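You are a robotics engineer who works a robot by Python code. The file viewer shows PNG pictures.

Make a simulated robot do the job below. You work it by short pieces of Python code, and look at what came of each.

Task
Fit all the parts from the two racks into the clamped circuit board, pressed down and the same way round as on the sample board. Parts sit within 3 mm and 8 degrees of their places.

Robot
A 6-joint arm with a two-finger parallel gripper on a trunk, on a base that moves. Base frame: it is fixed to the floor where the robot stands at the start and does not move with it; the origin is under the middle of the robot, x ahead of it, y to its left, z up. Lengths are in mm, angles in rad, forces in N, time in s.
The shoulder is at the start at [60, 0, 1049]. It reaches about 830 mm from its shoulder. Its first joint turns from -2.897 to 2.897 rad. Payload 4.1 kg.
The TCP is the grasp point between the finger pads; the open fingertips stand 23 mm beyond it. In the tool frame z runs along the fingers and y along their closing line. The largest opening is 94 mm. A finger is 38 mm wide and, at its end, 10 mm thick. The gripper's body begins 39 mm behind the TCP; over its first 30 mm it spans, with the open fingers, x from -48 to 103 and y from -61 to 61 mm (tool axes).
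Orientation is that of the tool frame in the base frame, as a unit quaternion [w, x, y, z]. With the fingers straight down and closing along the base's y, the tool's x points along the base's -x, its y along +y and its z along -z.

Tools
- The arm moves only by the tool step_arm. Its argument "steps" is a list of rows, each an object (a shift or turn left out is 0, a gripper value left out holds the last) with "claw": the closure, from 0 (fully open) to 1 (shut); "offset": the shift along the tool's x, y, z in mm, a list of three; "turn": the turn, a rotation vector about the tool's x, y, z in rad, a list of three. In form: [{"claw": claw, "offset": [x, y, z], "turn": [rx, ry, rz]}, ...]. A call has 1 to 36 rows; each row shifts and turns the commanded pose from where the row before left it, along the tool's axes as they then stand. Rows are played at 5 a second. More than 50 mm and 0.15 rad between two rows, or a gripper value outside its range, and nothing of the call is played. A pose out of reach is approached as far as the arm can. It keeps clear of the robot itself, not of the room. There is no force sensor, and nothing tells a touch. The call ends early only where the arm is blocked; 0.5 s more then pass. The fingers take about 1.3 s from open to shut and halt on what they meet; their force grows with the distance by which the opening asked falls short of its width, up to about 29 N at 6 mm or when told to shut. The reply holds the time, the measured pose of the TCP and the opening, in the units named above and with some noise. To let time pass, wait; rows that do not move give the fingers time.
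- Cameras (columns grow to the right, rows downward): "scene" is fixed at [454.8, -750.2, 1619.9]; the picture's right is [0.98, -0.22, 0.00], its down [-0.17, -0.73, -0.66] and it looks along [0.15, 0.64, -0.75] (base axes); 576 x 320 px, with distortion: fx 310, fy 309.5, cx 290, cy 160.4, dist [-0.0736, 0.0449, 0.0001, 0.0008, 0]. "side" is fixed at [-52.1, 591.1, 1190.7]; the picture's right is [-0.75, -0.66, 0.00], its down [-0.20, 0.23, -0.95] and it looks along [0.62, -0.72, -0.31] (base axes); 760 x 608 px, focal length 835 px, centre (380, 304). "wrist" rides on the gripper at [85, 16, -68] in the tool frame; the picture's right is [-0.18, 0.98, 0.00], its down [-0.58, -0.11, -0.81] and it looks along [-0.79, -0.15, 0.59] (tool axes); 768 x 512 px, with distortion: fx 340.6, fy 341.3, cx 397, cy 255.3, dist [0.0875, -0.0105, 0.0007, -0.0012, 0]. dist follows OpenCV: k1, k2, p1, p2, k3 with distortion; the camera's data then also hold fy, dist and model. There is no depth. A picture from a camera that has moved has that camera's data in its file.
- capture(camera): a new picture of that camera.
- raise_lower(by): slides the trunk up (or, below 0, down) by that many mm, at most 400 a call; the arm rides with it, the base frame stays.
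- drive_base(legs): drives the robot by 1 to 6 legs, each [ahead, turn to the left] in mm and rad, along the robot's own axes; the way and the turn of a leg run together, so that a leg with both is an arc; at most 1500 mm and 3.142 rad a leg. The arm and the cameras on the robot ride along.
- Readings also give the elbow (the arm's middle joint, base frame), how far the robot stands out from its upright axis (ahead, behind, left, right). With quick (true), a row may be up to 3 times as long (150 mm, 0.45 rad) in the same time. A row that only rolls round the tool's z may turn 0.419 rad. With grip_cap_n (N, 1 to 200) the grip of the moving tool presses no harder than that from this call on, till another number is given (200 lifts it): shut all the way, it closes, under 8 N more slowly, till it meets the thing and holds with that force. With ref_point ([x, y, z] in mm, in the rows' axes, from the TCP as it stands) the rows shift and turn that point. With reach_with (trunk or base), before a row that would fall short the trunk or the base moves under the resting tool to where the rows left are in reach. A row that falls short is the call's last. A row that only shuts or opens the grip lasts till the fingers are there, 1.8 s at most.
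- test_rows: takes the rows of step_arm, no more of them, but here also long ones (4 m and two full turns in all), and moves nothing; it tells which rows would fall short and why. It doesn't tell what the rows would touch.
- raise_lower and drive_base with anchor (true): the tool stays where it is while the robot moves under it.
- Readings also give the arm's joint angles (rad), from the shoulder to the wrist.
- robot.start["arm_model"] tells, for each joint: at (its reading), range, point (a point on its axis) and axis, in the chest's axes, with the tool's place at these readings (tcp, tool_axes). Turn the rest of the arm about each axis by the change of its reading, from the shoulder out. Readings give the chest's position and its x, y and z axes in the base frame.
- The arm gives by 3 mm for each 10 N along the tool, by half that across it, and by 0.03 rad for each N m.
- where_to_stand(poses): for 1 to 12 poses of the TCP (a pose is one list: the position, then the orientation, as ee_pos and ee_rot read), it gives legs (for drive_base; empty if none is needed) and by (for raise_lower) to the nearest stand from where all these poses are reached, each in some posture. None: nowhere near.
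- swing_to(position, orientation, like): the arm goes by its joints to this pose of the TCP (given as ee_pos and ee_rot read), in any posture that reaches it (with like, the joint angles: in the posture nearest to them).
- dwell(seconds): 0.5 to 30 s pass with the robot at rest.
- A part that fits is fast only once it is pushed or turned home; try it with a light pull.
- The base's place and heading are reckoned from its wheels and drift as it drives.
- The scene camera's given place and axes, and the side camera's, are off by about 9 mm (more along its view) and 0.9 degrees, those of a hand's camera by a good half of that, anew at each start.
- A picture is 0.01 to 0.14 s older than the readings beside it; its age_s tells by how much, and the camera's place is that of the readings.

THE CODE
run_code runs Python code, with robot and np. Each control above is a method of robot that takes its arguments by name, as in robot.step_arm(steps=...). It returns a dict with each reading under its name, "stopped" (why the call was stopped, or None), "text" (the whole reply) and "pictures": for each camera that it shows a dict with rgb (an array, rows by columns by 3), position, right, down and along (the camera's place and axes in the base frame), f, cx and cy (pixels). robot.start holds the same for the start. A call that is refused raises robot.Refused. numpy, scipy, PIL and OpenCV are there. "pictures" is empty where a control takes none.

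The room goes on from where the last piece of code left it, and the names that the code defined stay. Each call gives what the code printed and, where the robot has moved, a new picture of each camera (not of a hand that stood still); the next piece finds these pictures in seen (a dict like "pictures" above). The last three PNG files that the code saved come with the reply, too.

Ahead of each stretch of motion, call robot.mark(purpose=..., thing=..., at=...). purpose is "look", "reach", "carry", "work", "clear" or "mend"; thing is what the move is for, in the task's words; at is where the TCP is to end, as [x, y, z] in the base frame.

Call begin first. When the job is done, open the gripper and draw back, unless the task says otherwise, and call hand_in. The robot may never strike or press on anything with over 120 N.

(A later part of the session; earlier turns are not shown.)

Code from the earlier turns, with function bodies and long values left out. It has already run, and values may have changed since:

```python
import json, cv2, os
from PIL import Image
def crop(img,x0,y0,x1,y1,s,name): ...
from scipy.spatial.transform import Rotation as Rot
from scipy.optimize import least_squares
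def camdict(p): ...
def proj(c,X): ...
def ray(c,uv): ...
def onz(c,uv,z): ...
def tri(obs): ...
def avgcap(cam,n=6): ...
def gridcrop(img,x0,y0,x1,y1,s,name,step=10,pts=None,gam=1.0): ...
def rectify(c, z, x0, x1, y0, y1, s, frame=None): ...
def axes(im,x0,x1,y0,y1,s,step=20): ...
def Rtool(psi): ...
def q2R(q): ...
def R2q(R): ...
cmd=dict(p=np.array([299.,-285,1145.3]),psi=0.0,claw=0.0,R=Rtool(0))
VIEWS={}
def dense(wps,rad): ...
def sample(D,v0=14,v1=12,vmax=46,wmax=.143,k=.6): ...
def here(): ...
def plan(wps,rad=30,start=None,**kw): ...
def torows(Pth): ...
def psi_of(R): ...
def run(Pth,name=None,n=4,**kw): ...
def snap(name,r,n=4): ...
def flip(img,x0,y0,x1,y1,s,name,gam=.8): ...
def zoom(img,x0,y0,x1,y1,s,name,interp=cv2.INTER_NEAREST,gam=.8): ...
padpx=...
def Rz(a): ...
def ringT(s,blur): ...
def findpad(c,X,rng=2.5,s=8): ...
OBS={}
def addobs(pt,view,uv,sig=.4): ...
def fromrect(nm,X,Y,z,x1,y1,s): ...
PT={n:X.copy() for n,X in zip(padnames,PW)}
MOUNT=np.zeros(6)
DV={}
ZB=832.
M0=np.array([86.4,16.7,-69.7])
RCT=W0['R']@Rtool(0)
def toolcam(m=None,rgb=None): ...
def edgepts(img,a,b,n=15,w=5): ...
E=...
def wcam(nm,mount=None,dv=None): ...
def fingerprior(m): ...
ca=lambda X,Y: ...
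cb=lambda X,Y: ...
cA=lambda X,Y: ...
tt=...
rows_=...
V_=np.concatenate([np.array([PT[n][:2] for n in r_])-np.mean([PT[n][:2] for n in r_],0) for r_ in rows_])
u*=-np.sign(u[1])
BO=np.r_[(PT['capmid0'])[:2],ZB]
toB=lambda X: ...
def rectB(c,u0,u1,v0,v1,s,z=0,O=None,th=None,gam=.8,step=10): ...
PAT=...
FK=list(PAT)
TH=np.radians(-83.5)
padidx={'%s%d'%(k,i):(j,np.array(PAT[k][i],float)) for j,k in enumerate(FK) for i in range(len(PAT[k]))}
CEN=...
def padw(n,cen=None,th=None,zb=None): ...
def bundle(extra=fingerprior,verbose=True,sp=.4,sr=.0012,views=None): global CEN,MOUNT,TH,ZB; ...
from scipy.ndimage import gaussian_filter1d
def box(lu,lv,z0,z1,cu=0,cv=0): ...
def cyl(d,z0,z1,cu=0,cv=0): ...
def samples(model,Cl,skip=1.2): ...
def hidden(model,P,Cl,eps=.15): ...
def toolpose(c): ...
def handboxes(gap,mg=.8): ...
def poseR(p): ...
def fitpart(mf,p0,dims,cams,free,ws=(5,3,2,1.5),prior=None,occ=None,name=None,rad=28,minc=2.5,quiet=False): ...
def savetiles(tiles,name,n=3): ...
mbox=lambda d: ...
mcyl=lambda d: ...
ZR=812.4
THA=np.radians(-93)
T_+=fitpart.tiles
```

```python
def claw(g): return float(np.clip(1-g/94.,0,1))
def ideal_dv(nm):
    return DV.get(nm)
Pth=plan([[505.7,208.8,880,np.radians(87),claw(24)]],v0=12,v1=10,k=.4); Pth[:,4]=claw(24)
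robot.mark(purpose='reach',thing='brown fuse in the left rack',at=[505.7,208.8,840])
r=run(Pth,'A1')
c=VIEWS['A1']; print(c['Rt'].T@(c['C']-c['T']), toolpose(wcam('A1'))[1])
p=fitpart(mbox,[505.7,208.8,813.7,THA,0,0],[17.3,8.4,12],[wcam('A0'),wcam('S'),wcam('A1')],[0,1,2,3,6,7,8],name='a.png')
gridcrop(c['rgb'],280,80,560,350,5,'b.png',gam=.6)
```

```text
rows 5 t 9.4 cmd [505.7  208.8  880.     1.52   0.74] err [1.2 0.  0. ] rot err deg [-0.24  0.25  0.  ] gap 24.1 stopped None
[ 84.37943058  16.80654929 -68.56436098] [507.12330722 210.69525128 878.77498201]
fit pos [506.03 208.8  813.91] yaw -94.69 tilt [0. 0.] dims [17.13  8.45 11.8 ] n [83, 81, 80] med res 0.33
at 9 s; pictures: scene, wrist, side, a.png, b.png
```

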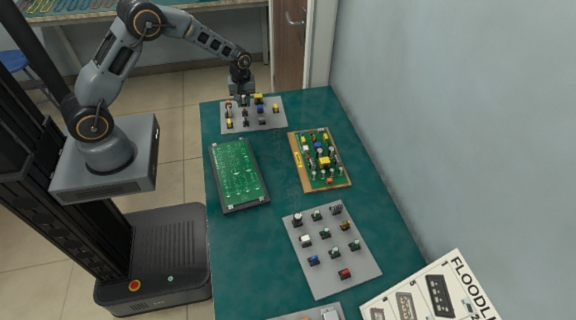

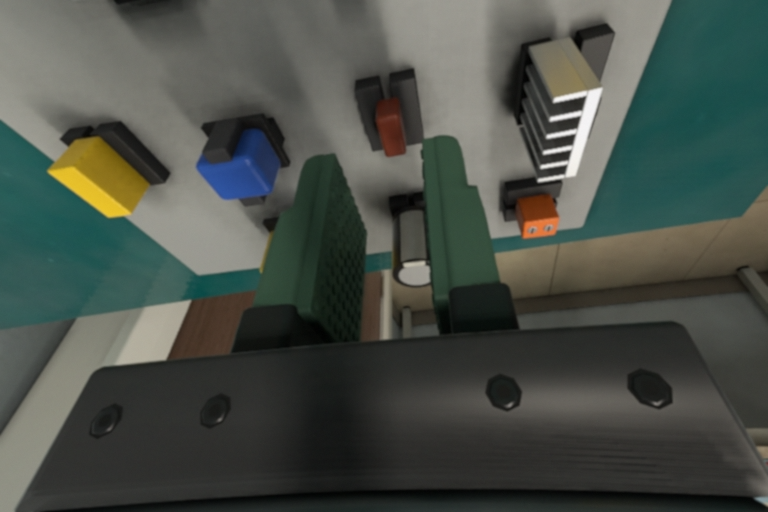

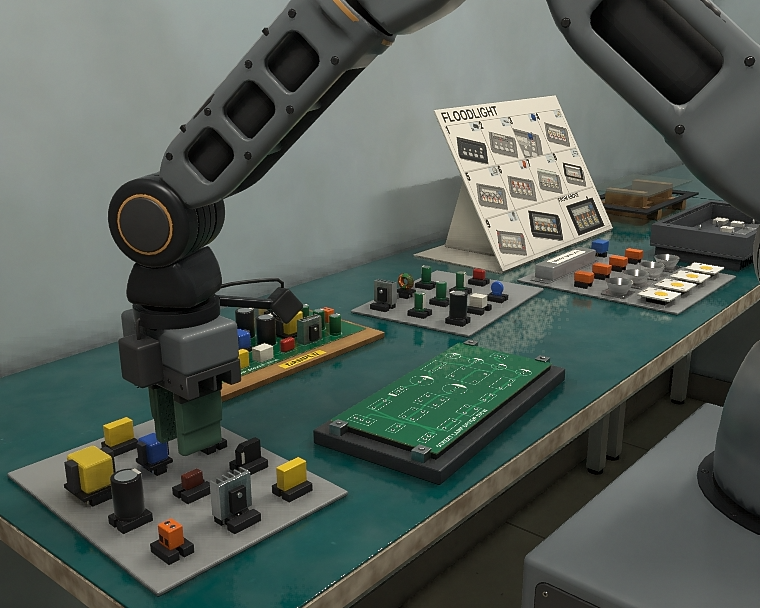

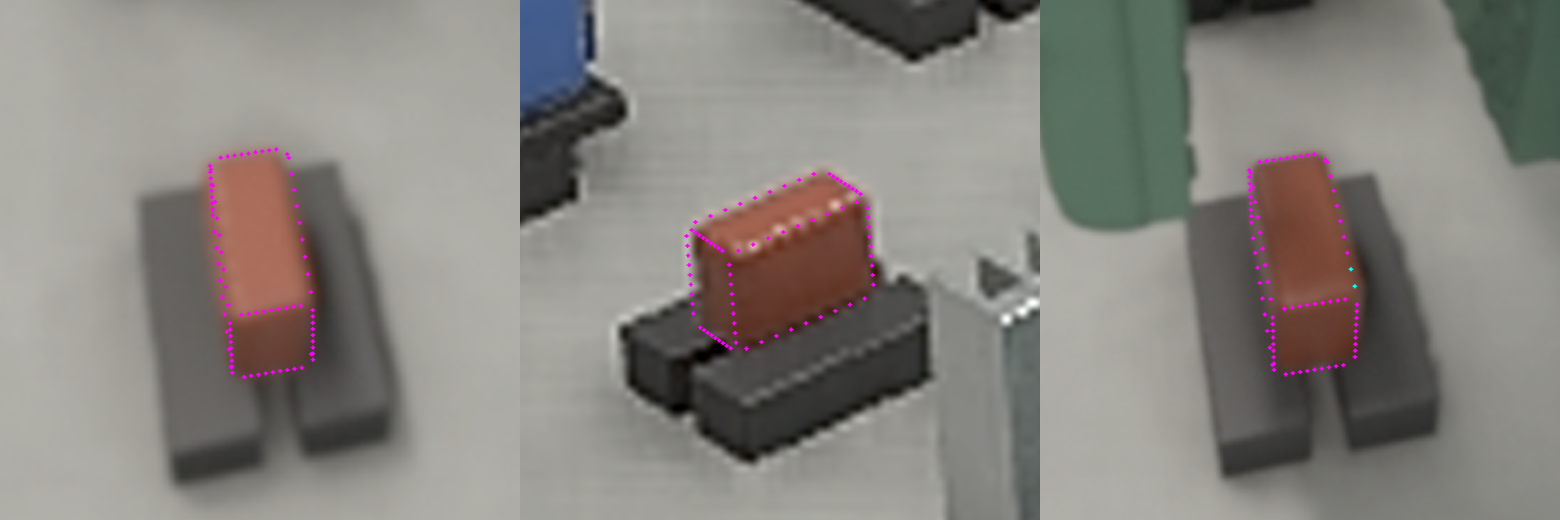

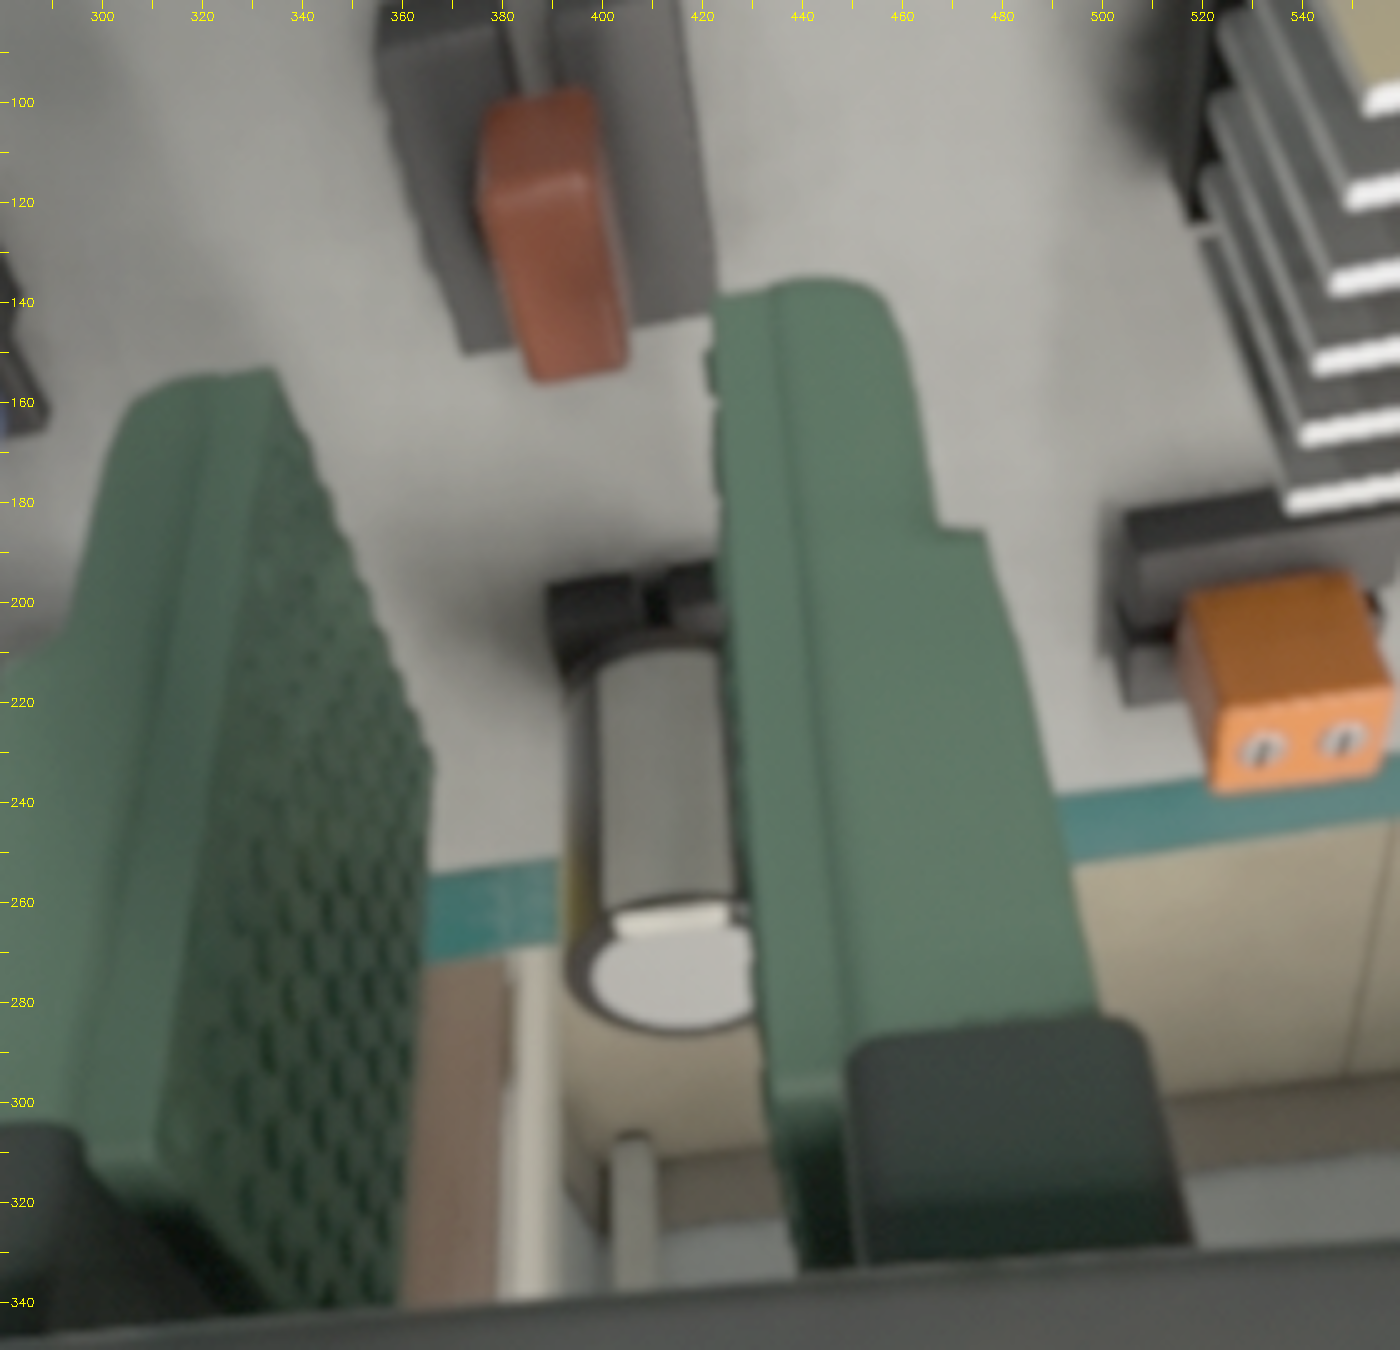

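```python
def fk(q,chestp=np.array([-0.2,0,1049.5]),chestR=np.eye(3)):
    am=robot.start['arm_model']; R=np.array(am['tool_axes']).T; p=np.array(am['tcp'],float)
    for j in range(6,-1,-1):
        ax=np.array(am['axis'][j]); 
        if not ax.any(): continue
        Q=Rot.from_rotvec(ax/np.linalg.norm(ax)*(q[j]-am['at'][j])).as_matrix(); o=np.array(am['point'][j]); p=o+Q@(p-o); R=Q@R
    return chestR@p+chestp,chestR@R
for k,c in VIEWS.items():
    if 'q' in c:
        pf,Rf=fk(c['q']); DVk=DV.get(k); Rc,Tc=toolpose(wcam(k,dv=np.zeros(6))); Rb,Tb=toolpose(wcam(k)); e=lambda R:np.round(np.degrees(Rot.from_matrix(R@Rtool(c['cmd'][3]).T).as_rotvec()),2)
        print(k,'read',np.round(c['T']-c['cmd'][:3],1),e(c['Rt']),'| fk',np.round(pf-c['cmd'][:3],1),e(Rf),'| cam',np.round(Tc-c['cmd'][:3],1),e(Rc),'| ba',np.round(Tb-c['cmd'][:3],1))
for p0,d0 in[([629.17,202.92,813.47,np.radians(-92.6),0,0],[25.59,10.68,19.39]),([446.55,273.36,814.22,np.radians(-93.54),0,0],[12.52,15.83,15.72])]:
    p=fitpart(mbox,p0,d0,[wcam('A1')],[0,1]); print(np.round(p[:2]-p0[:2],2))
pf_=fitpart(mbox,[505.7,208.8,813.7,THA,0,0],[17.3,8.4,12],[wcam('A0'),wcam('S')],[0,1,2,3,6,7,8])
p=fitpart(mbox,pf_[:6],pf_[6:],[wcam('A1')],[0,1]); print(np.round(p[:2]-pf_[:2],2))
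im=VIEWS['A1']['rgb']; tc=toolcam()
sl=lambda e,ax:np.array([d[1]/d[ax] for d in ray(tc,e)])
f24=sl(edgepts(im,(365.5,240),(360.5,325),12,w=3),0); t24=sl(edgepts(im,(338,163),(362,221),12,w=3),2)
f94=sl(E['far-'],0); t94=sl(E['tip-'][:8],2)
print('far',f24.round(4)); print('tip',t24.round(4))
dx=-(94-24.1)/2/(f94.mean()-np.median(f24)); dz=-(94-24.1)/2/(t94.mean()-np.median(t24)); print('dx',dx,'dz',dz,'inner y',16.05+dx*np.median(f24),16.05+dz*np.median(t24))
```

```text
L1 read [1.9 0.  0.6] [0.09 0.35 0.01] | fk [ 0.7  0.3 -0.1] [ 0.12  0.28 -0.11] | cam [ 1.8 -0.1  0.7] [ 0.16  0.22 -0.09] | ba [1.9 0.  0.2]
L2 read [1.  0.2 0.1] [ 0.17  0.19 -0.05] | fk [ 0.4 -0.4 -0.7] [0.09 0.29 0.  ] | cam [ 0.9  0.  -0.5] [ 0.11  0.29 -0.08] | ba [ 0.8  0.1 -0.6]
L3 read [ 0.9  0.5 -1.5] [0.   0.   0.16] | fk [ 0.4 -0.2 -0.9] [0.   0.02 0.12] | cam [ 0.6  0.5 -0.9] [0.   0.11 0.05] | ba [ 0.6  0.4 -0.6]
A0 read [ 0.1  0.3 -0.2] [-0.08  0.08 -0.01] | fk [ 0.3  0.  -0.2] [-0.07 -0.07 -0.15] | cam [0.  1.4 0.1] [-0.1   0.16 -0.18] | ba [-0.   1.2  0.2]
A1 read [1.2 0.  0. ] [-0.24  0.25  0.  ] | fk [ 0.9  0.  -0.2] [-0.24  0.22 -0.07] | cam [ 1.4  1.9 -1.2] [-0.27  0.31 -0.21] | ba [ 1.4  1.9 -1.2]
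fit pos [629.07 203.2  813.47] yaw -92.60 tilt [0. 0.] dims [25.59 10.68 19.39] n [81] med res 0.25
[-0.1   0.28]
fit pos [448.13 273.07 814.22] yaw -93.54 tilt [0. 0.] dims [12.52 15.83 15.72] n [81] med res 0.46
[ 1.58 -0.29]
fit pos [505.68 208.7  813.64] yaw -93.37 tilt [0. 0.] dims [17.15  8.3  12.09] n [82, 81] med res 0.21
fit pos [506.3  208.94 813.64] yaw -93.37 tilt [0. 0.] dims [17.15  8.3  12.09] n [81] med res 0.35
[0.62 0.24]
far [0.3016 0.3025 0.3011 0.3002 0.3028 0.3004 0.3012 0.3029 0.3016 0.302  0.3035 0.3012]
tip [-0.3439 -0.3406 -0.3437 -0.3409 -0.3443 -0.3408 -0.3436 -0.3417 -0.3432 -0.3434 -0.3414 -0.3434]
dx -96.54296205370139 dz 84.23125879875928 inner y -13.063472813719933 -12.866756508462842
at 9 s; pictures: none, as the robot has not moved
```

```python
def grasp(x,y,ztcp,psi,width,name,thing,**kw):
    robot.mark(purpose='reach',thing=thing,at=[float(x),float(y),float(ztcp)])
    Pth=plan([[x,y,ztcp,psi,cmd['claw']]],v0=12,v1=5,k=.5)
    last=Pth[-1].copy(); last[4]=claw(max(0,width-9))
    return run(np.vstack([Pth,last]),name,**kw)
r=grasp(505.3,208.6,840.2,np.radians(86.8),9,'G_fuse','brown fuse in the left rack')
c=wcam('G_fuse'); Rt,T=toolpose(c); print(T)
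p=fitpart(mbox,[505.7,208.8,813.7,THA,0,0],[17.15,8.3,12.0],[c,dict(wcam('S'),rgb=c['side'])],[0,1,3],name='a.png')
print('in tool',(p[:3]-T)@Rt)
```

```text
rows 5 t 11.3 cmd [505.3  208.6  840.2    1.51   1.  ] err [ 1.1 -1.1 -0.6] rot err deg [-0.24  0.09  0.12] gap 7.8 stopped None
[505.39142296 208.98971327 839.97987042]
fit pos [506.03 208.49 813.7 ] yaw -85.38 tilt [0. 0.] dims [17.15  8.3  12.  ] n [14, 58] med res 0.22
in tool [ 0.35474259 -0.75619618 26.27923678]
at 11 s; pictures: scene, wrist, side, a.png
```

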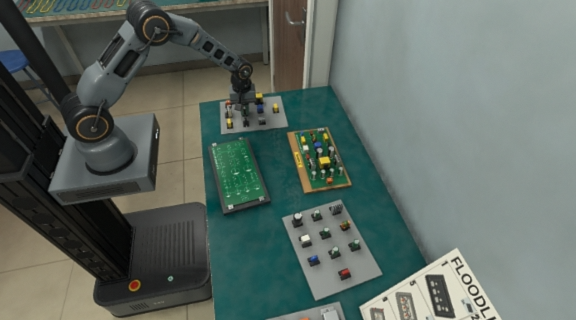

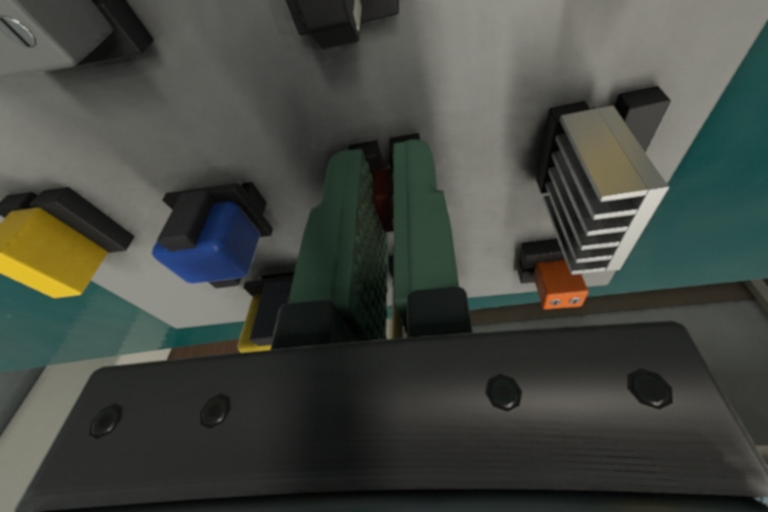

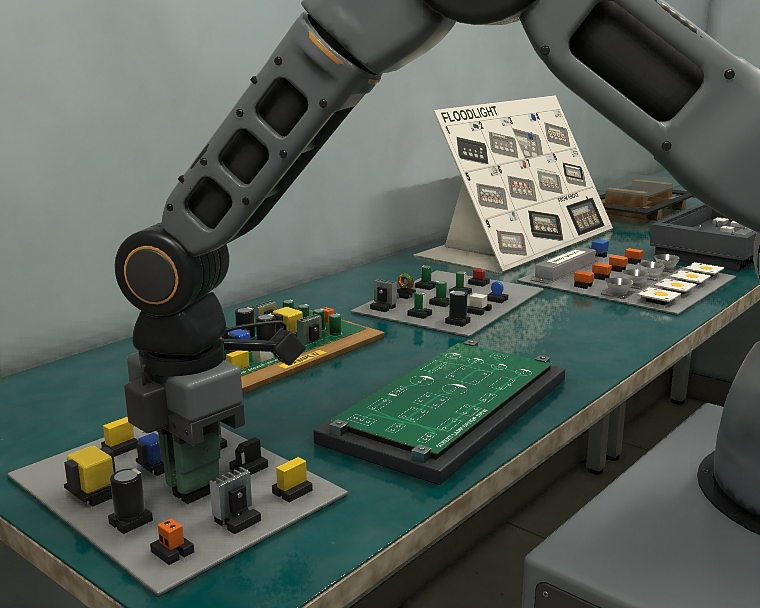

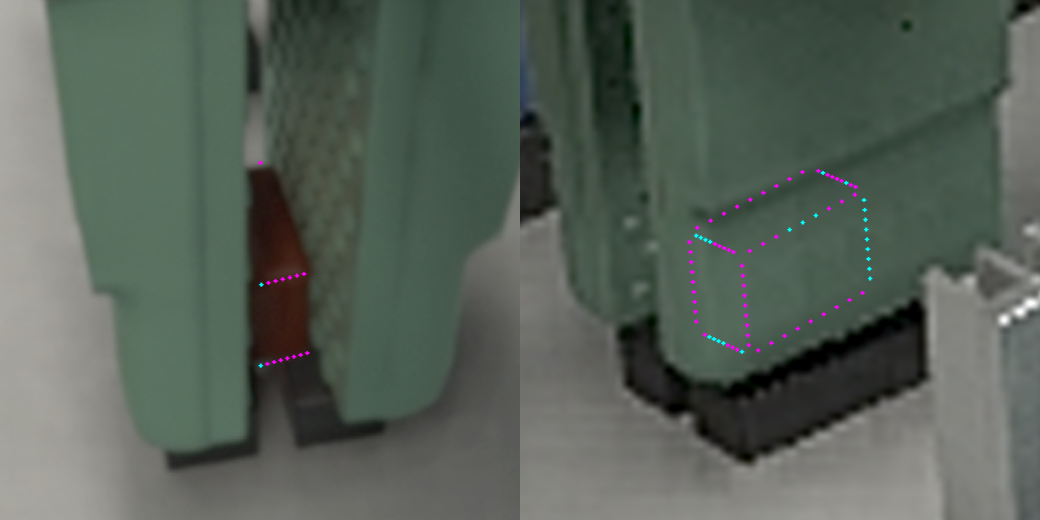

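```python
def fpos(k): return np.r_[CEN[FK.index(k)],ZB]
PLACED={}
def locboard(nm,rng=(3,1.2),th=.8,show=True):
    DV.setdefault(nm,np.zeros(6))
    for rg in rng:
        c=wcam(nm); Rt,T=toolpose(c); names=[n for n in padidx if FK[padidx[n][0]] not in PLACED]
        X=np.array([padw(n) for n in names]); hid=hidden(handboxes(c['gap'],2.5),(X-T)@Rt,(c['C']-T)@Rt,0)
        ob=[]
        for n,x,h in zip(names,X,hid):
            if h or n in('g11','g21','g31','g41','bridge0'): continue
            f=findpad(c,x,rg)
            if f and f[2]>th: ob.append((n,x,f[1]))
        Xo=np.array([o[1] for o in ob]); U=np.array([o[2] for o in ob])
        s=least_squares(lambda d:np.r_[((proj(wcam(nm,dv=d),Xo)-U)/.2).ravel(),d[:3]/.8,d[3:]/.0025],DV[nm],loss='cauchy',f_scale=2.,x_scale=[1]*3+[.005]*3)
        DV[nm]=s.x
    e=proj(wcam(nm),Xo)-U; good=np.linalg.norm(e,axis=1)<.8
    for (n,x,u),g in zip(ob,good):
        if g: addobs(n,nm,u,.25)
    Rt,T=toolpose(wcam(nm)); cm=VIEWS[nm]['cmd']; sd=np.sqrt(np.diag(np.linalg.inv(s.jac.T@s.jac)))
    if show: print(nm,'pads',good.sum(),'/',len(ob),'rms %.2f'%np.sqrt((e[good]**2).mean()),'TCP-cmd',np.round(T-cm[:3],2),'sd',np.round(sd[:3],2),'rot',np.round(np.degrees(Rot.from_matrix(Rt@Rtool(cm[3]).T).as_rotvec()),2),'| read-cmd',np.round(VIEWS[nm]['T']-cm[:3],1))
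    return Rt,T
def carry(x,y,z,psi,ztr,name,thing,zend=None,rad=(35,30)):
    h=here(); robot.mark(purpose='carry',thing=thing,at=[float(x),float(y),float(zend or z)])
    Pth=plan([[h[0],h[1],ztr,h[3],h[4]],[x,y,ztr,psi,h[4]],[x,y,z,psi,h[4]]],rad=rad,v0=10,v1=8,k=.7)
    t=robot.test_rows(steps=torows(Pth[:36]))['text']
    assert t.startswith('every row'),t
    return run(Pth,name)
f=fpos('fuse'); psi=TH+np.pi
r=carry(f[0],f[1]+.3,ZB+26.5+13,psi,898,'H_fuse','brown fuse',ZB+26.5)
Rt,T=locboard('H_fuse')
c=wcam('H_fuse')
gridcrop(c['rgb'],300,60,500,260,6,'a.png',gam=.6,pts=proj(c,np.array([padw(n) for n in padidx])))
gridcrop(c['side'],330,360,470,470,8,'b.png',gam=.7)
```

```text
rows 9 t 13.6 cmd [428.63  22.13 863.49   1.69   1.  ] err [ 0.6 -0.2  0.3] rot err deg [ 0.07  0.25 -0.08] gap 7.8 stopped None
H_fuse pads 8 / 8 rms 0.09 TCP-cmd [0.88 0.06 0.68] sd [0.07 0.1  0.09] rot [ 0.17  0.19 -0.14] | read-cmd [ 0.6 -0.2  0.3]
Traceback (most recent call last):
  File "code25", line 33, in <module>
    gridcrop(c['rgb'],300,60,500,260,6,'a.png',gam=.6,pts=proj(c,np.array([padw(n) for n in padidx])))
    ~~~~~~~~^^^^^^^^^^^^^^^^^^^^^^^^^^^^^^^^^^^^^^^^^^^^^^^^^^^^^^^^^^^^^^^^^^^^^^^^^^^^^^^^^^^^^^^^^^
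  File "code2", line 56, in gridcrop
    cv2.circle(im,(int((p[0]-x0+.5)*s),int((p[1]-y0+.5)*s)),3,(255,0,255),1)
    ~~~~~~~~~~^^^^^^^^^^^^^^^^^^^^^^^^^^^^^^^^^^^^^^^^^^^^^^^^^^^^^^^^^^^^^^
cv2.error: OpenCV(4.12.0) :-1: error: (-5:Bad argument) in function 'circle'
> Overload resolution failed:
>  - Can't parse 'center'. Sequence item with index 1 has a wrong type
>  - Can't parse 'center'. Sequence item with index 1 has a wrong type
at 14 s; pictures: scene, wrist, side
```

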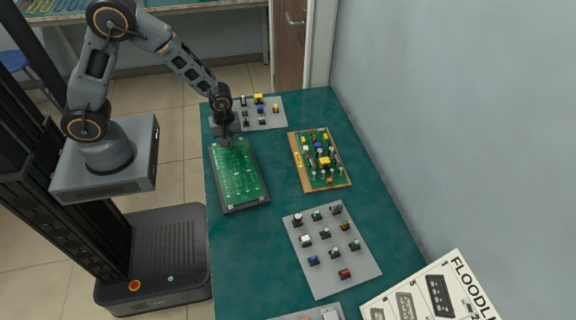

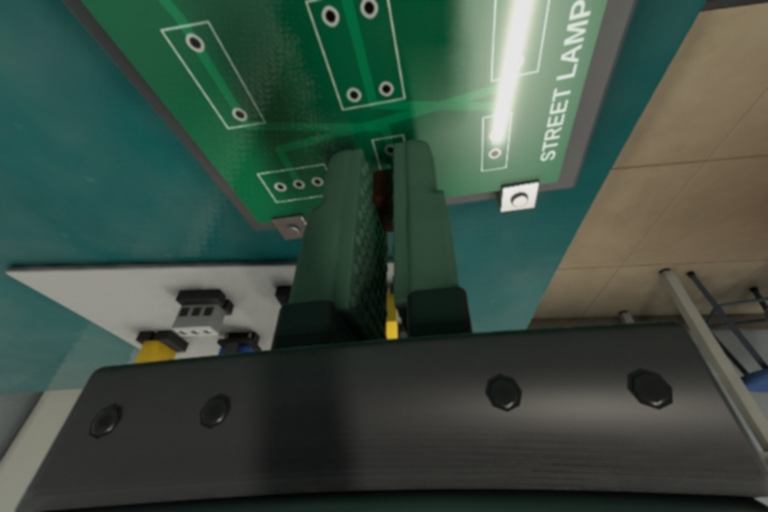

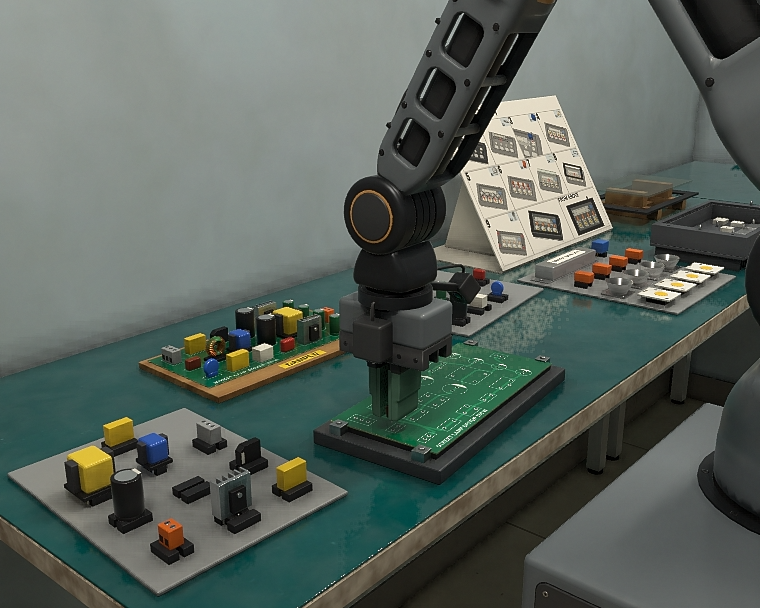

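```python
_gc=gridcrop
def gridcrop(img,x0,y0,x1,y1,s,name,step=10,pts=None,gam=1.0):
    if pts is not None:
        pts=np.asarray(pts); pts=pts[(abs(pts)<2000).all(1)]
    _gc(img,x0,y0,x1,y1,s,name,step,pts,gam)
def handcam(nm):
    c=VIEWS[nm]; tc=toolcam(rgb=c['rgb']); F=Rtool(0); tc['R']=tc['R']@F.T; tc['C']=F@tc['C']; tc['gap']=c['gap']; return tc
# 'hand frame': x forward (away from camera), y = tool y, z up
p=fitpart(mbox,[0,0,-26.3,0,0,0],[17.15,8.3,12.0],[handcam('G_fuse')],[0,2],ws=(3,2,1.5),prior={2:.5},rad=20); T_=fitpart.tiles
p=fitpart(mbox,[0,0,-26.3,0,0,0],[17.15,8.3,12.0],[handcam('H_fuse')],[0,2],ws=(3,2,1.5),prior={2:.5},rad=20); savetiles(T_+fitpart.tiles,'c.png')
c=wcam('H_fuse')
gridcrop(c['rgb'],300,60,500,260,6,'a.png',gam=.6,pts=proj(c,np.array([padw(n) for n in padidx if n[:4] in('fuse','toro','grey')])))
gridcrop(c['side'],330,360,470,470,8,'b.png',gam=.7)
```

```text
fit pos [  2.06   0.   -28.8 ] yaw 0.00 tilt [0. 0.] dims [17.15  8.3  12.  ] n [12] med res 0.05
fit pos [  1.62   0.   -28.24] yaw 0.00 tilt [0. 0.] dims [17.15  8.3  12.  ] n [12] med res 0.06
at 14 s; pictures: c.png, a.png, b.png
```

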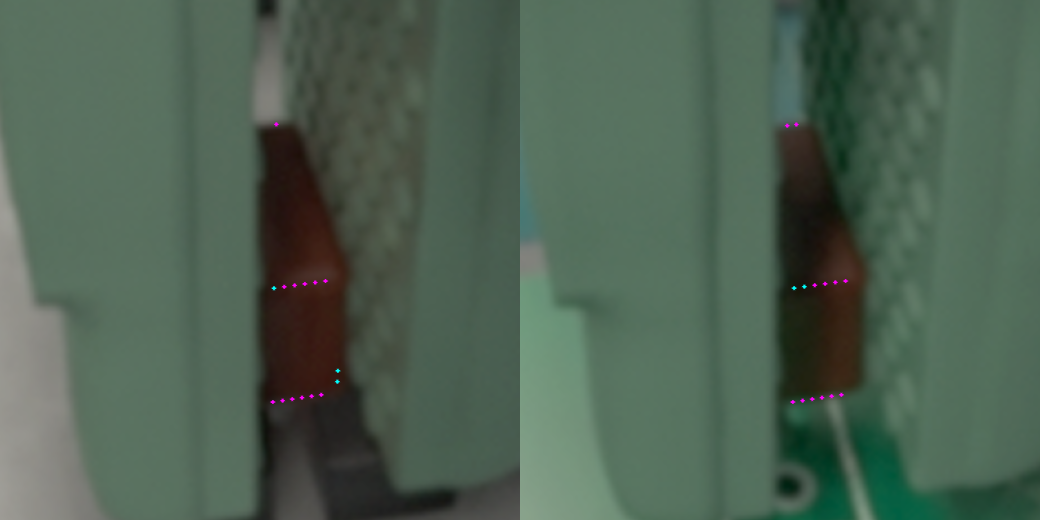

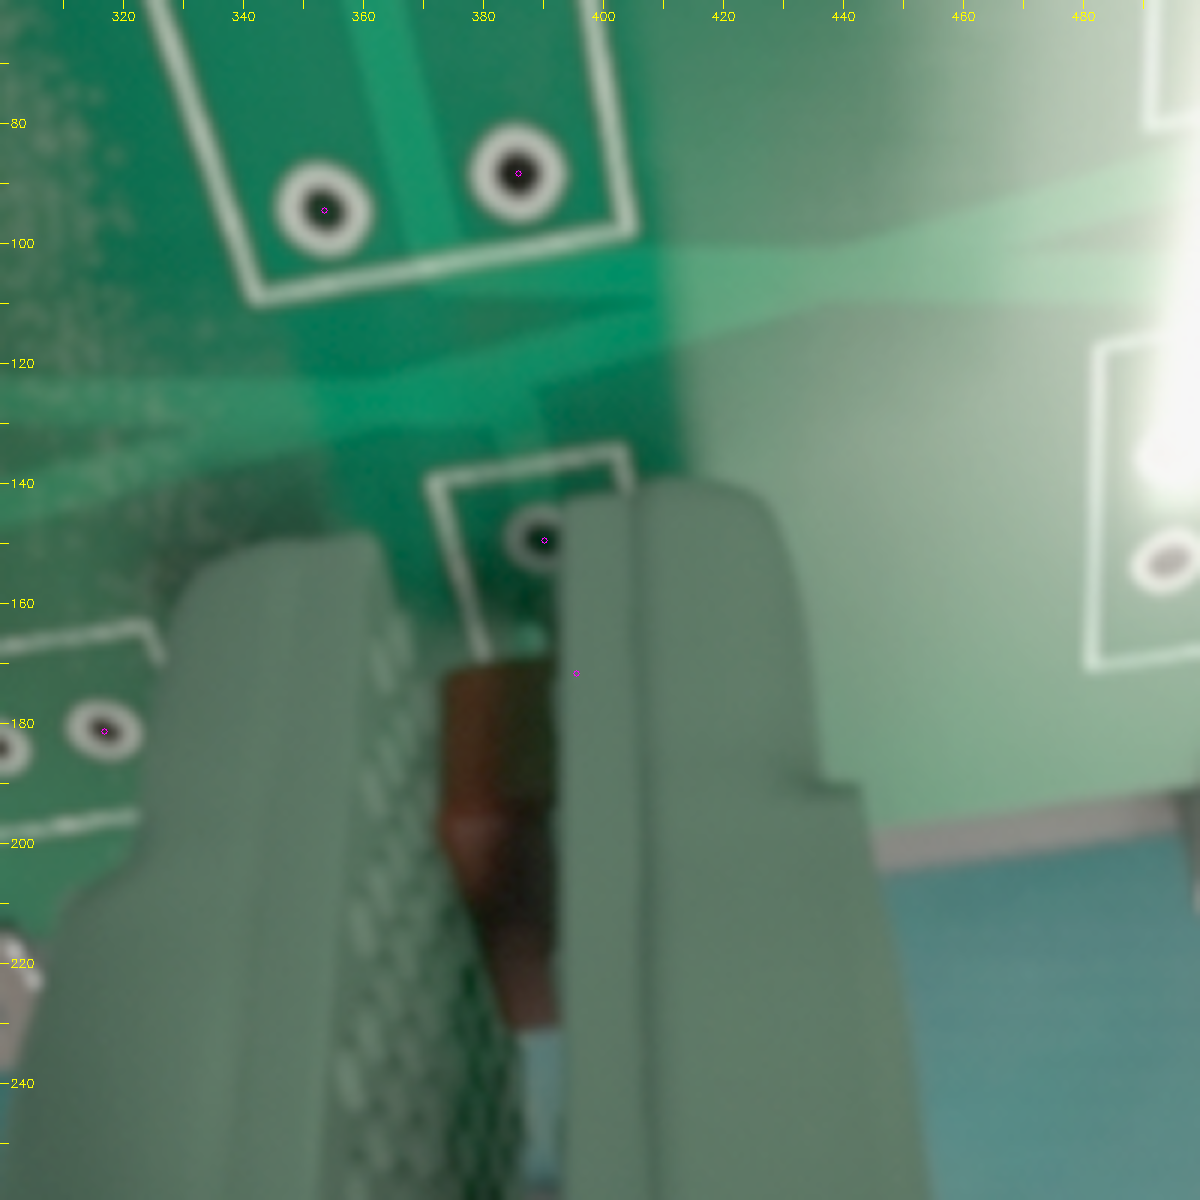

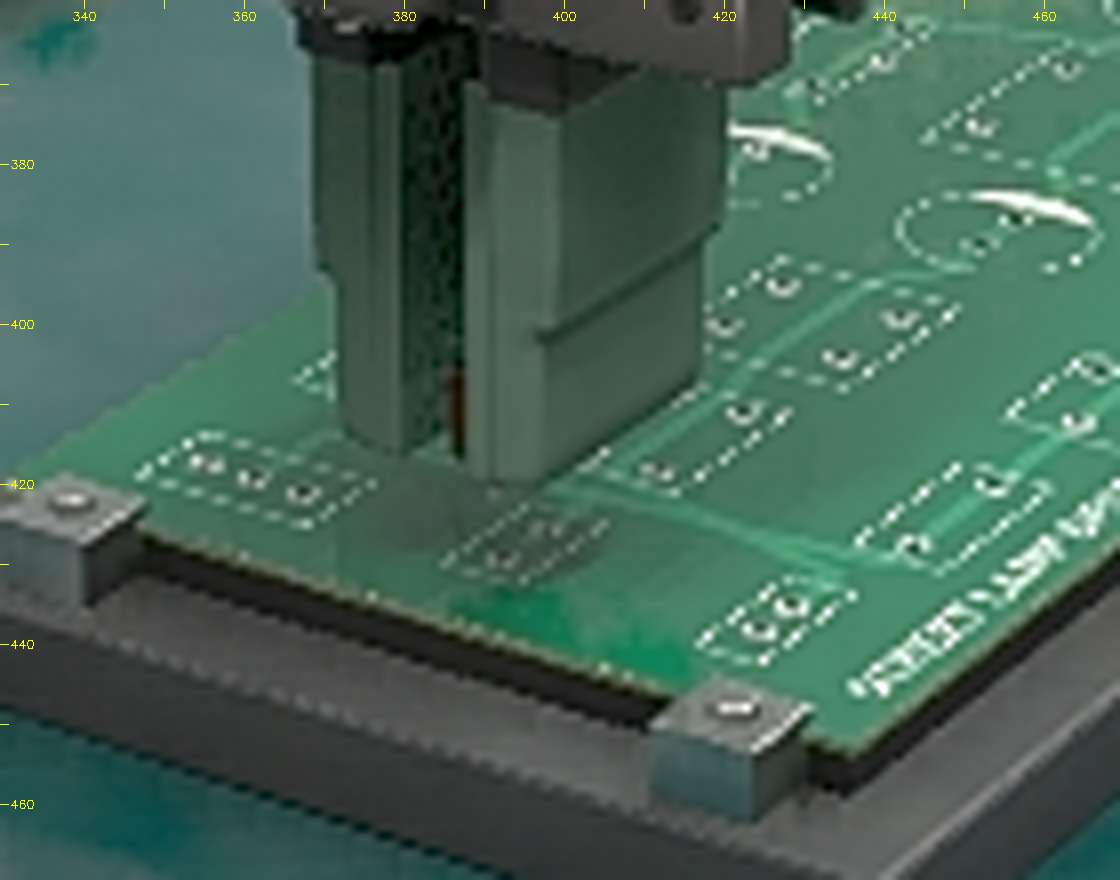

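```python
hc=handcam('H_fuse')
p=fitpart(mbox,[0,0,-26.3,0,0,0],[17.15,8.3,12.0],[hc],[0],ws=(3,2,1.5),rad=20)
for uv in[(388.3,164.5),(388.5,163.3)]:
    d=ray(hc,np.array(uv)); print('pin on x=-5:',np.round(hc['C']+d*(p[0]-5-hc['C'][0])/d[0],2),'on y=0',np.round(hc['C']+d*(0-hc['C'][1])/d[1],2))
Rt,T=toolpose(wcam('H_fuse')); F=Rtool(0)
pin=T+Rt@F.T@np.array([p[0]+5,0,-33]); print(proj(wcam('S'),pin), proj(wcam('S'),T+Rt@F.T@np.array([p[0]+9,-4.5,-26.7])),proj(wcam('S'),T+Rt@F.T@np.array([p[0]+9,-4.5,-14.3])))
print('finger corners',proj(wcam('S'),T+np.array([[18.6,4.8,-23],[18.6,-4.8,-23]])@(Rt@F.T).T))
zoom(avgcap('side',8)[0]['rgb'],365,395,410,435,24,'a.png',gam=.6)
print('part vs footprint',np.round(T+Rt@F.T@p[:3]-fpos('fuse'),2))
```

```text
fit pos [  0.04   0.   -26.3 ] yaw 0.00 tilt [0. 0.] dims [17.15  8.3  12.  ] n [11] med res 0.18
pin on x=-5: [ -4.96   0.06 -32.88] on y=0 [ -4.68   0.   -33.24]
pin on x=-5: [ -4.96   0.13 -33.49] on y=0 [ -4.38   0.   -34.24]
[391.50202111 422.55563687] [385.36346783 417.02061539] [385.34970825 405.33746534]
finger corners [[387.80756132 419.49715   ]
 [379.51428962 417.03568354]]
part vs footprint [ 0.79  0.48 13.88]
at 14 s; pictures: a.png
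```

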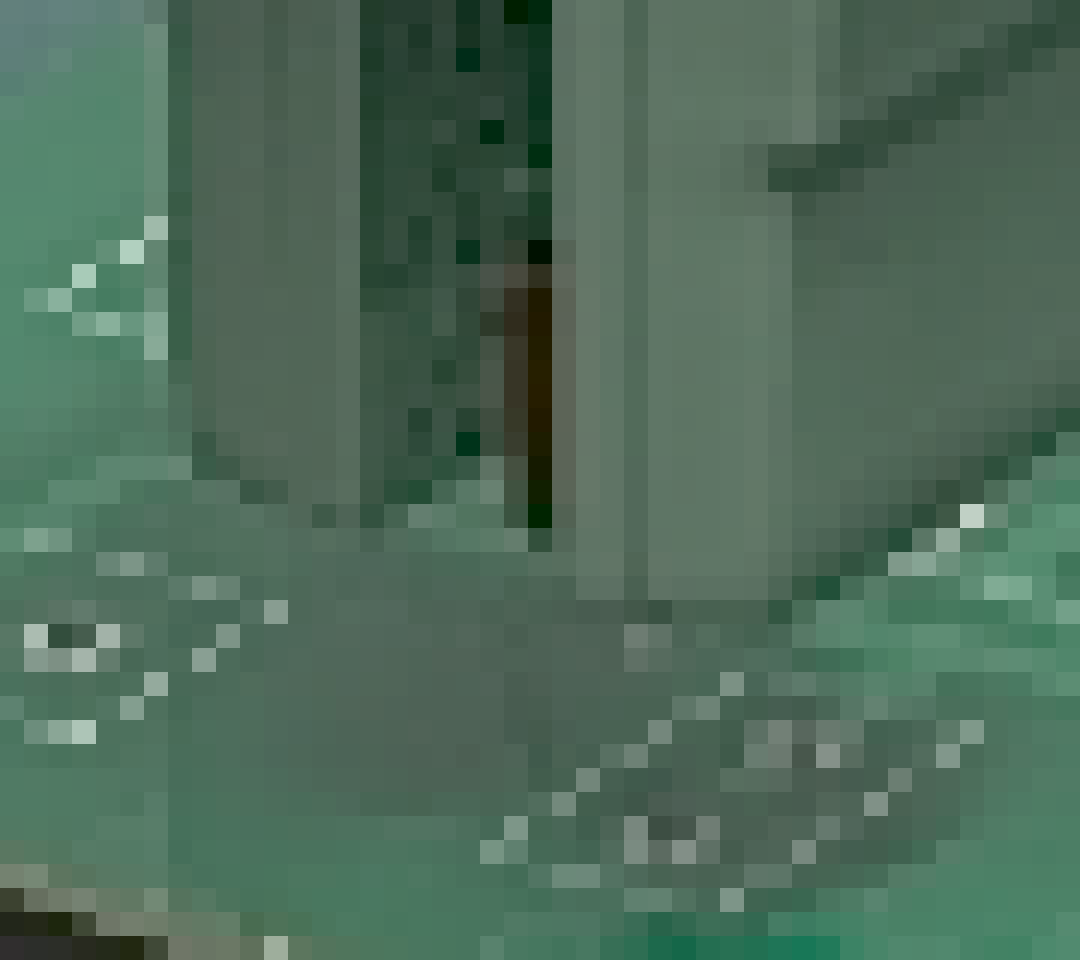

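```python
INH=np.array([0.04,0,-26.7])
def partw(nm,inh):
    Rt,T=toolpose(wcam(nm)); return T+Rt@Rtool(0).T@inh
e=partw('H_fuse',INH)-fpos('fuse'); h=np.array(here())
robot.mark(purpose='carry',thing='brown fuse',at=[float(x) for x in h[:3]-e])
Pth=[h+np.r_[-e[0],-e[1],-dz_,0.002,0] for dz_ in (3.5,6.5,9,11.3,e[2])]
r=run(Pth,'D_fuse'); locboard('D_fuse'); print('part vs footprint',np.round(partw('D_fuse',INH)-fpos('fuse'),2))
p=fitpart(mbox,[0,0,-26.3,0,0,0],[17.15,8.3,12.0],[handcam('D_fuse')],[0],ws=(3,2,1.5),rad=20,name='a.png')
```

```text
rows 5 t 14.9 cmd [427.84  21.64 850.01   1.69   1.  ] err [ 0.2 -0.   1.3] rot err deg [ 0.08  0.09 -0.19] gap 7.8 stopped None
D_fuse pads 9 / 9 rms 0.07 TCP-cmd [0.73 0.23 2.02] sd [0.04 0.05 0.06] rot [ 0.19  0.13 -0.21] | read-cmd [ 0.2 -0.   1.3]
part vs footprint [-0.12  0.18  1.34]
fit pos [  0.06   0.   -26.3 ] yaw 0.00 tilt [0. 0.] dims [17.15  8.3  12.  ] n [12] med res 0.28
at 15 s; pictures: scene, wrist, side, a.png
```

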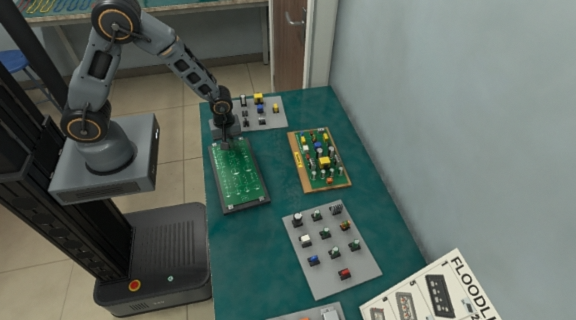

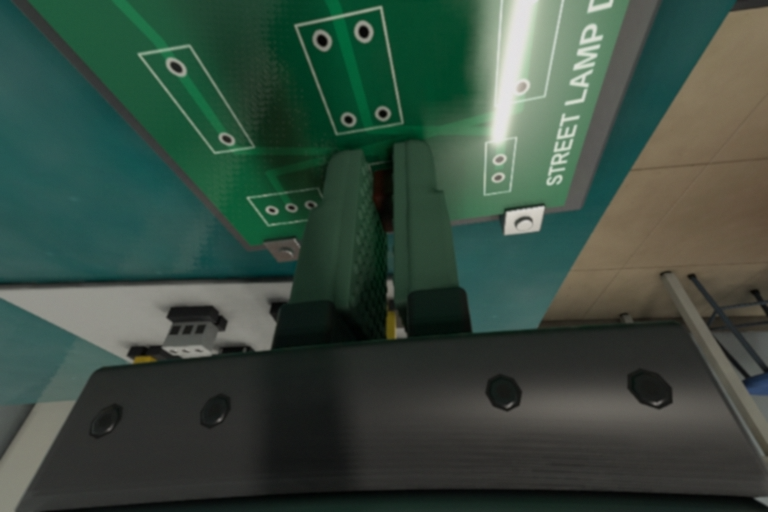

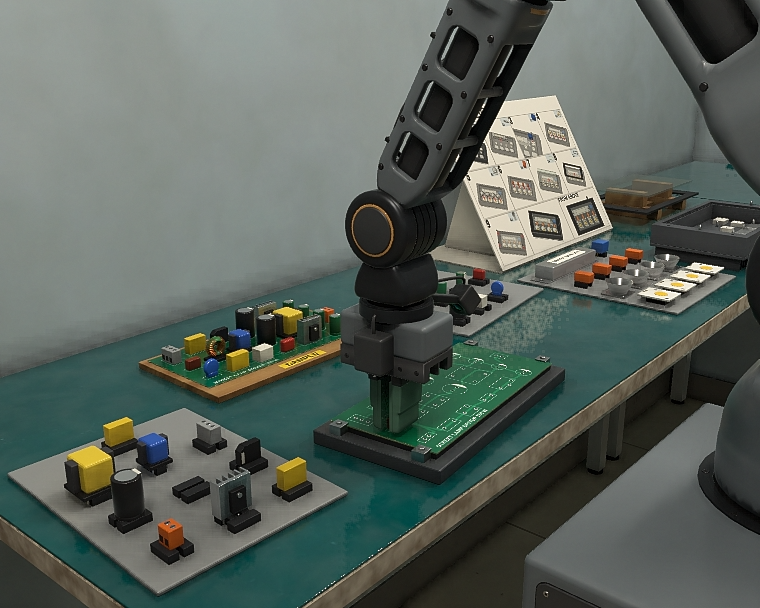

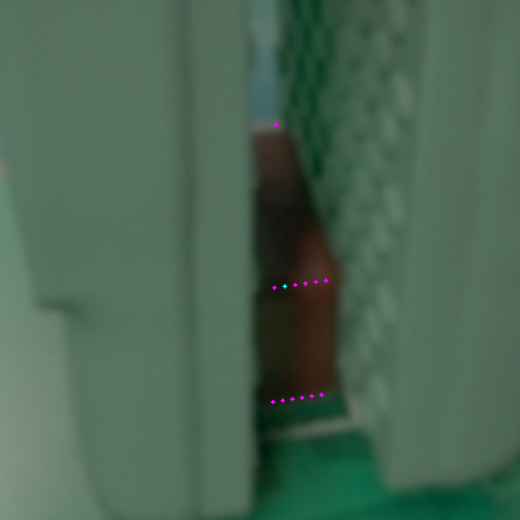

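```python
h=np.array(here()); robot.mark(purpose='work',thing='brown fuse',at=[float(h[0]),float(h[1]),ZB+26.7])
r=run([h+[0,0,-1.5,0,0],h+[0,0,-3,0,0]],'P_fuse'); locboard('P_fuse'); print('part vs footprint',np.round(partw('P_fuse',INH)-fpos('fuse'),2))
p=fitpart(mbox,[0,0,-26.3,0,0,0],[17.15,8.3,12.0],[handcam('P_fuse')],[0],ws=(3,2,1.5),rad=20,name='a.png')
```

```text
rows 2 t 15.5 cmd [427.84  21.64 847.01   1.69   1.  ] err [ 0.4 -0.4  3.4] rot err deg [ 0.07  0.25 -0.19] gap 7.8 stopped None
P_fuse pads 9 / 9 rms 0.07 TCP-cmd [0.72 0.23 3.85] sd [0.04 0.05 0.06] rot [ 0.21  0.14 -0.2 ] | read-cmd [ 0.4 -0.4  3.4]
part vs footprint [-0.13  0.19  0.17]
fit pos [  0.06   0.   -26.3 ] yaw 0.00 tilt [0. 0.] dims [17.15  8.3  12.  ] n [11] med res 0.14
at 16 s; pictures: scene, wrist, side, a.png
```

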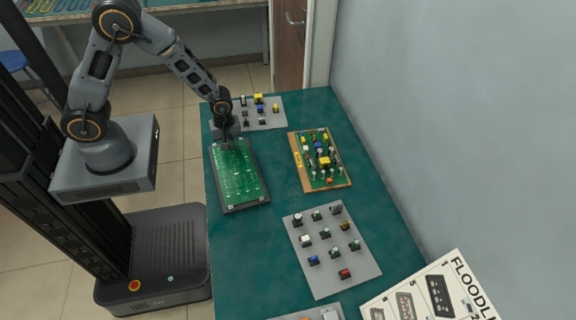

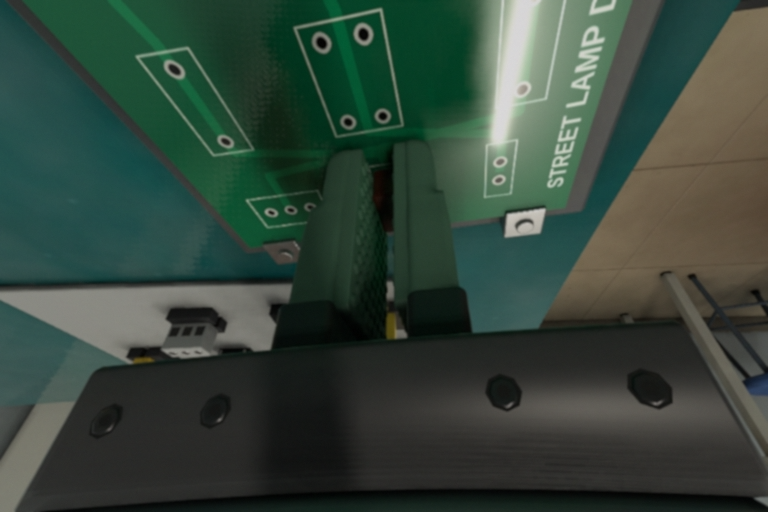

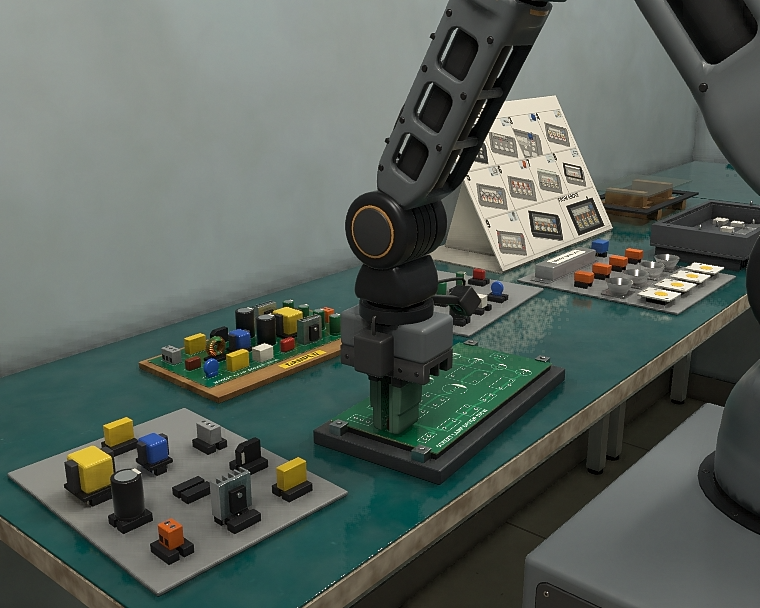

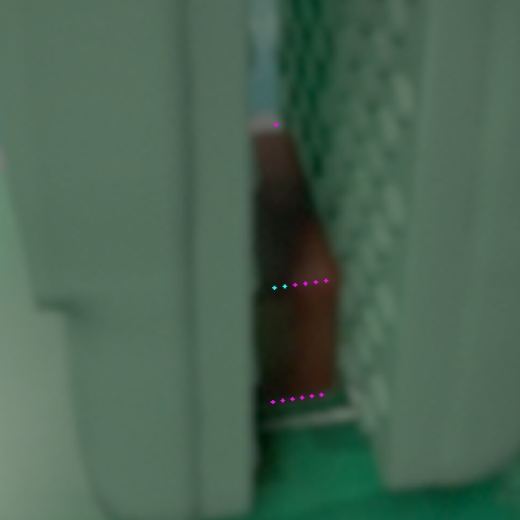

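```python
h=np.array(here())
r=run([h+[0,0,-2,0,0]],'P2_fuse'); locboard('P2_fuse'); print('part vs footprint',np.round(partw('P2_fuse',INH)-fpos('fuse'),2))
z2=partw('P2_fuse',INH)[2]-ZB
if z2>-0.15:
    h=np.array(here()); r=run([h+[0,0,3.5,0,0],h+[0,0,6.2,0,0]],'U_fuse'); locboard('U_fuse'); print('pull: part vs footprint',np.round(partw('U_fuse',INH)-fpos('fuse'),2))
```

```text
rows 1 t 16.0 cmd [427.84  21.64 845.01   1.69   1.  ] err [ 0.4 -0.4  5.4] rot err deg [ 0.08  0.09 -0.19] gap 7.8 stopped None
P2_fuse pads 9 / 9 rms 0.07 TCP-cmd [0.71 0.23 5.81] sd [0.04 0.05 0.06] rot [ 0.23  0.09 -0.21] | read-cmd [ 0.4 -0.4  5.4]
part vs footprint [-0.12  0.19  0.13]
rows 2 t 16.6 cmd [427.84  21.64 851.21   1.69   1.  ] err [ 0.4 -0.4 -0.8] rot err deg [ 0.07  0.25 -0.19] gap 7.8 stopped None
U_fuse pads 9 / 9 rms 0.07 TCP-cmd [ 0.74  0.24 -0.38] sd [0.04 0.05 0.06] rot [ 0.2   0.17 -0.21] | read-cmd [ 0.4 -0.4 -0.8]
pull: part vs footprint [-0.13  0.19  0.14]
at 17 s; pictures: scene, wrist, side
```

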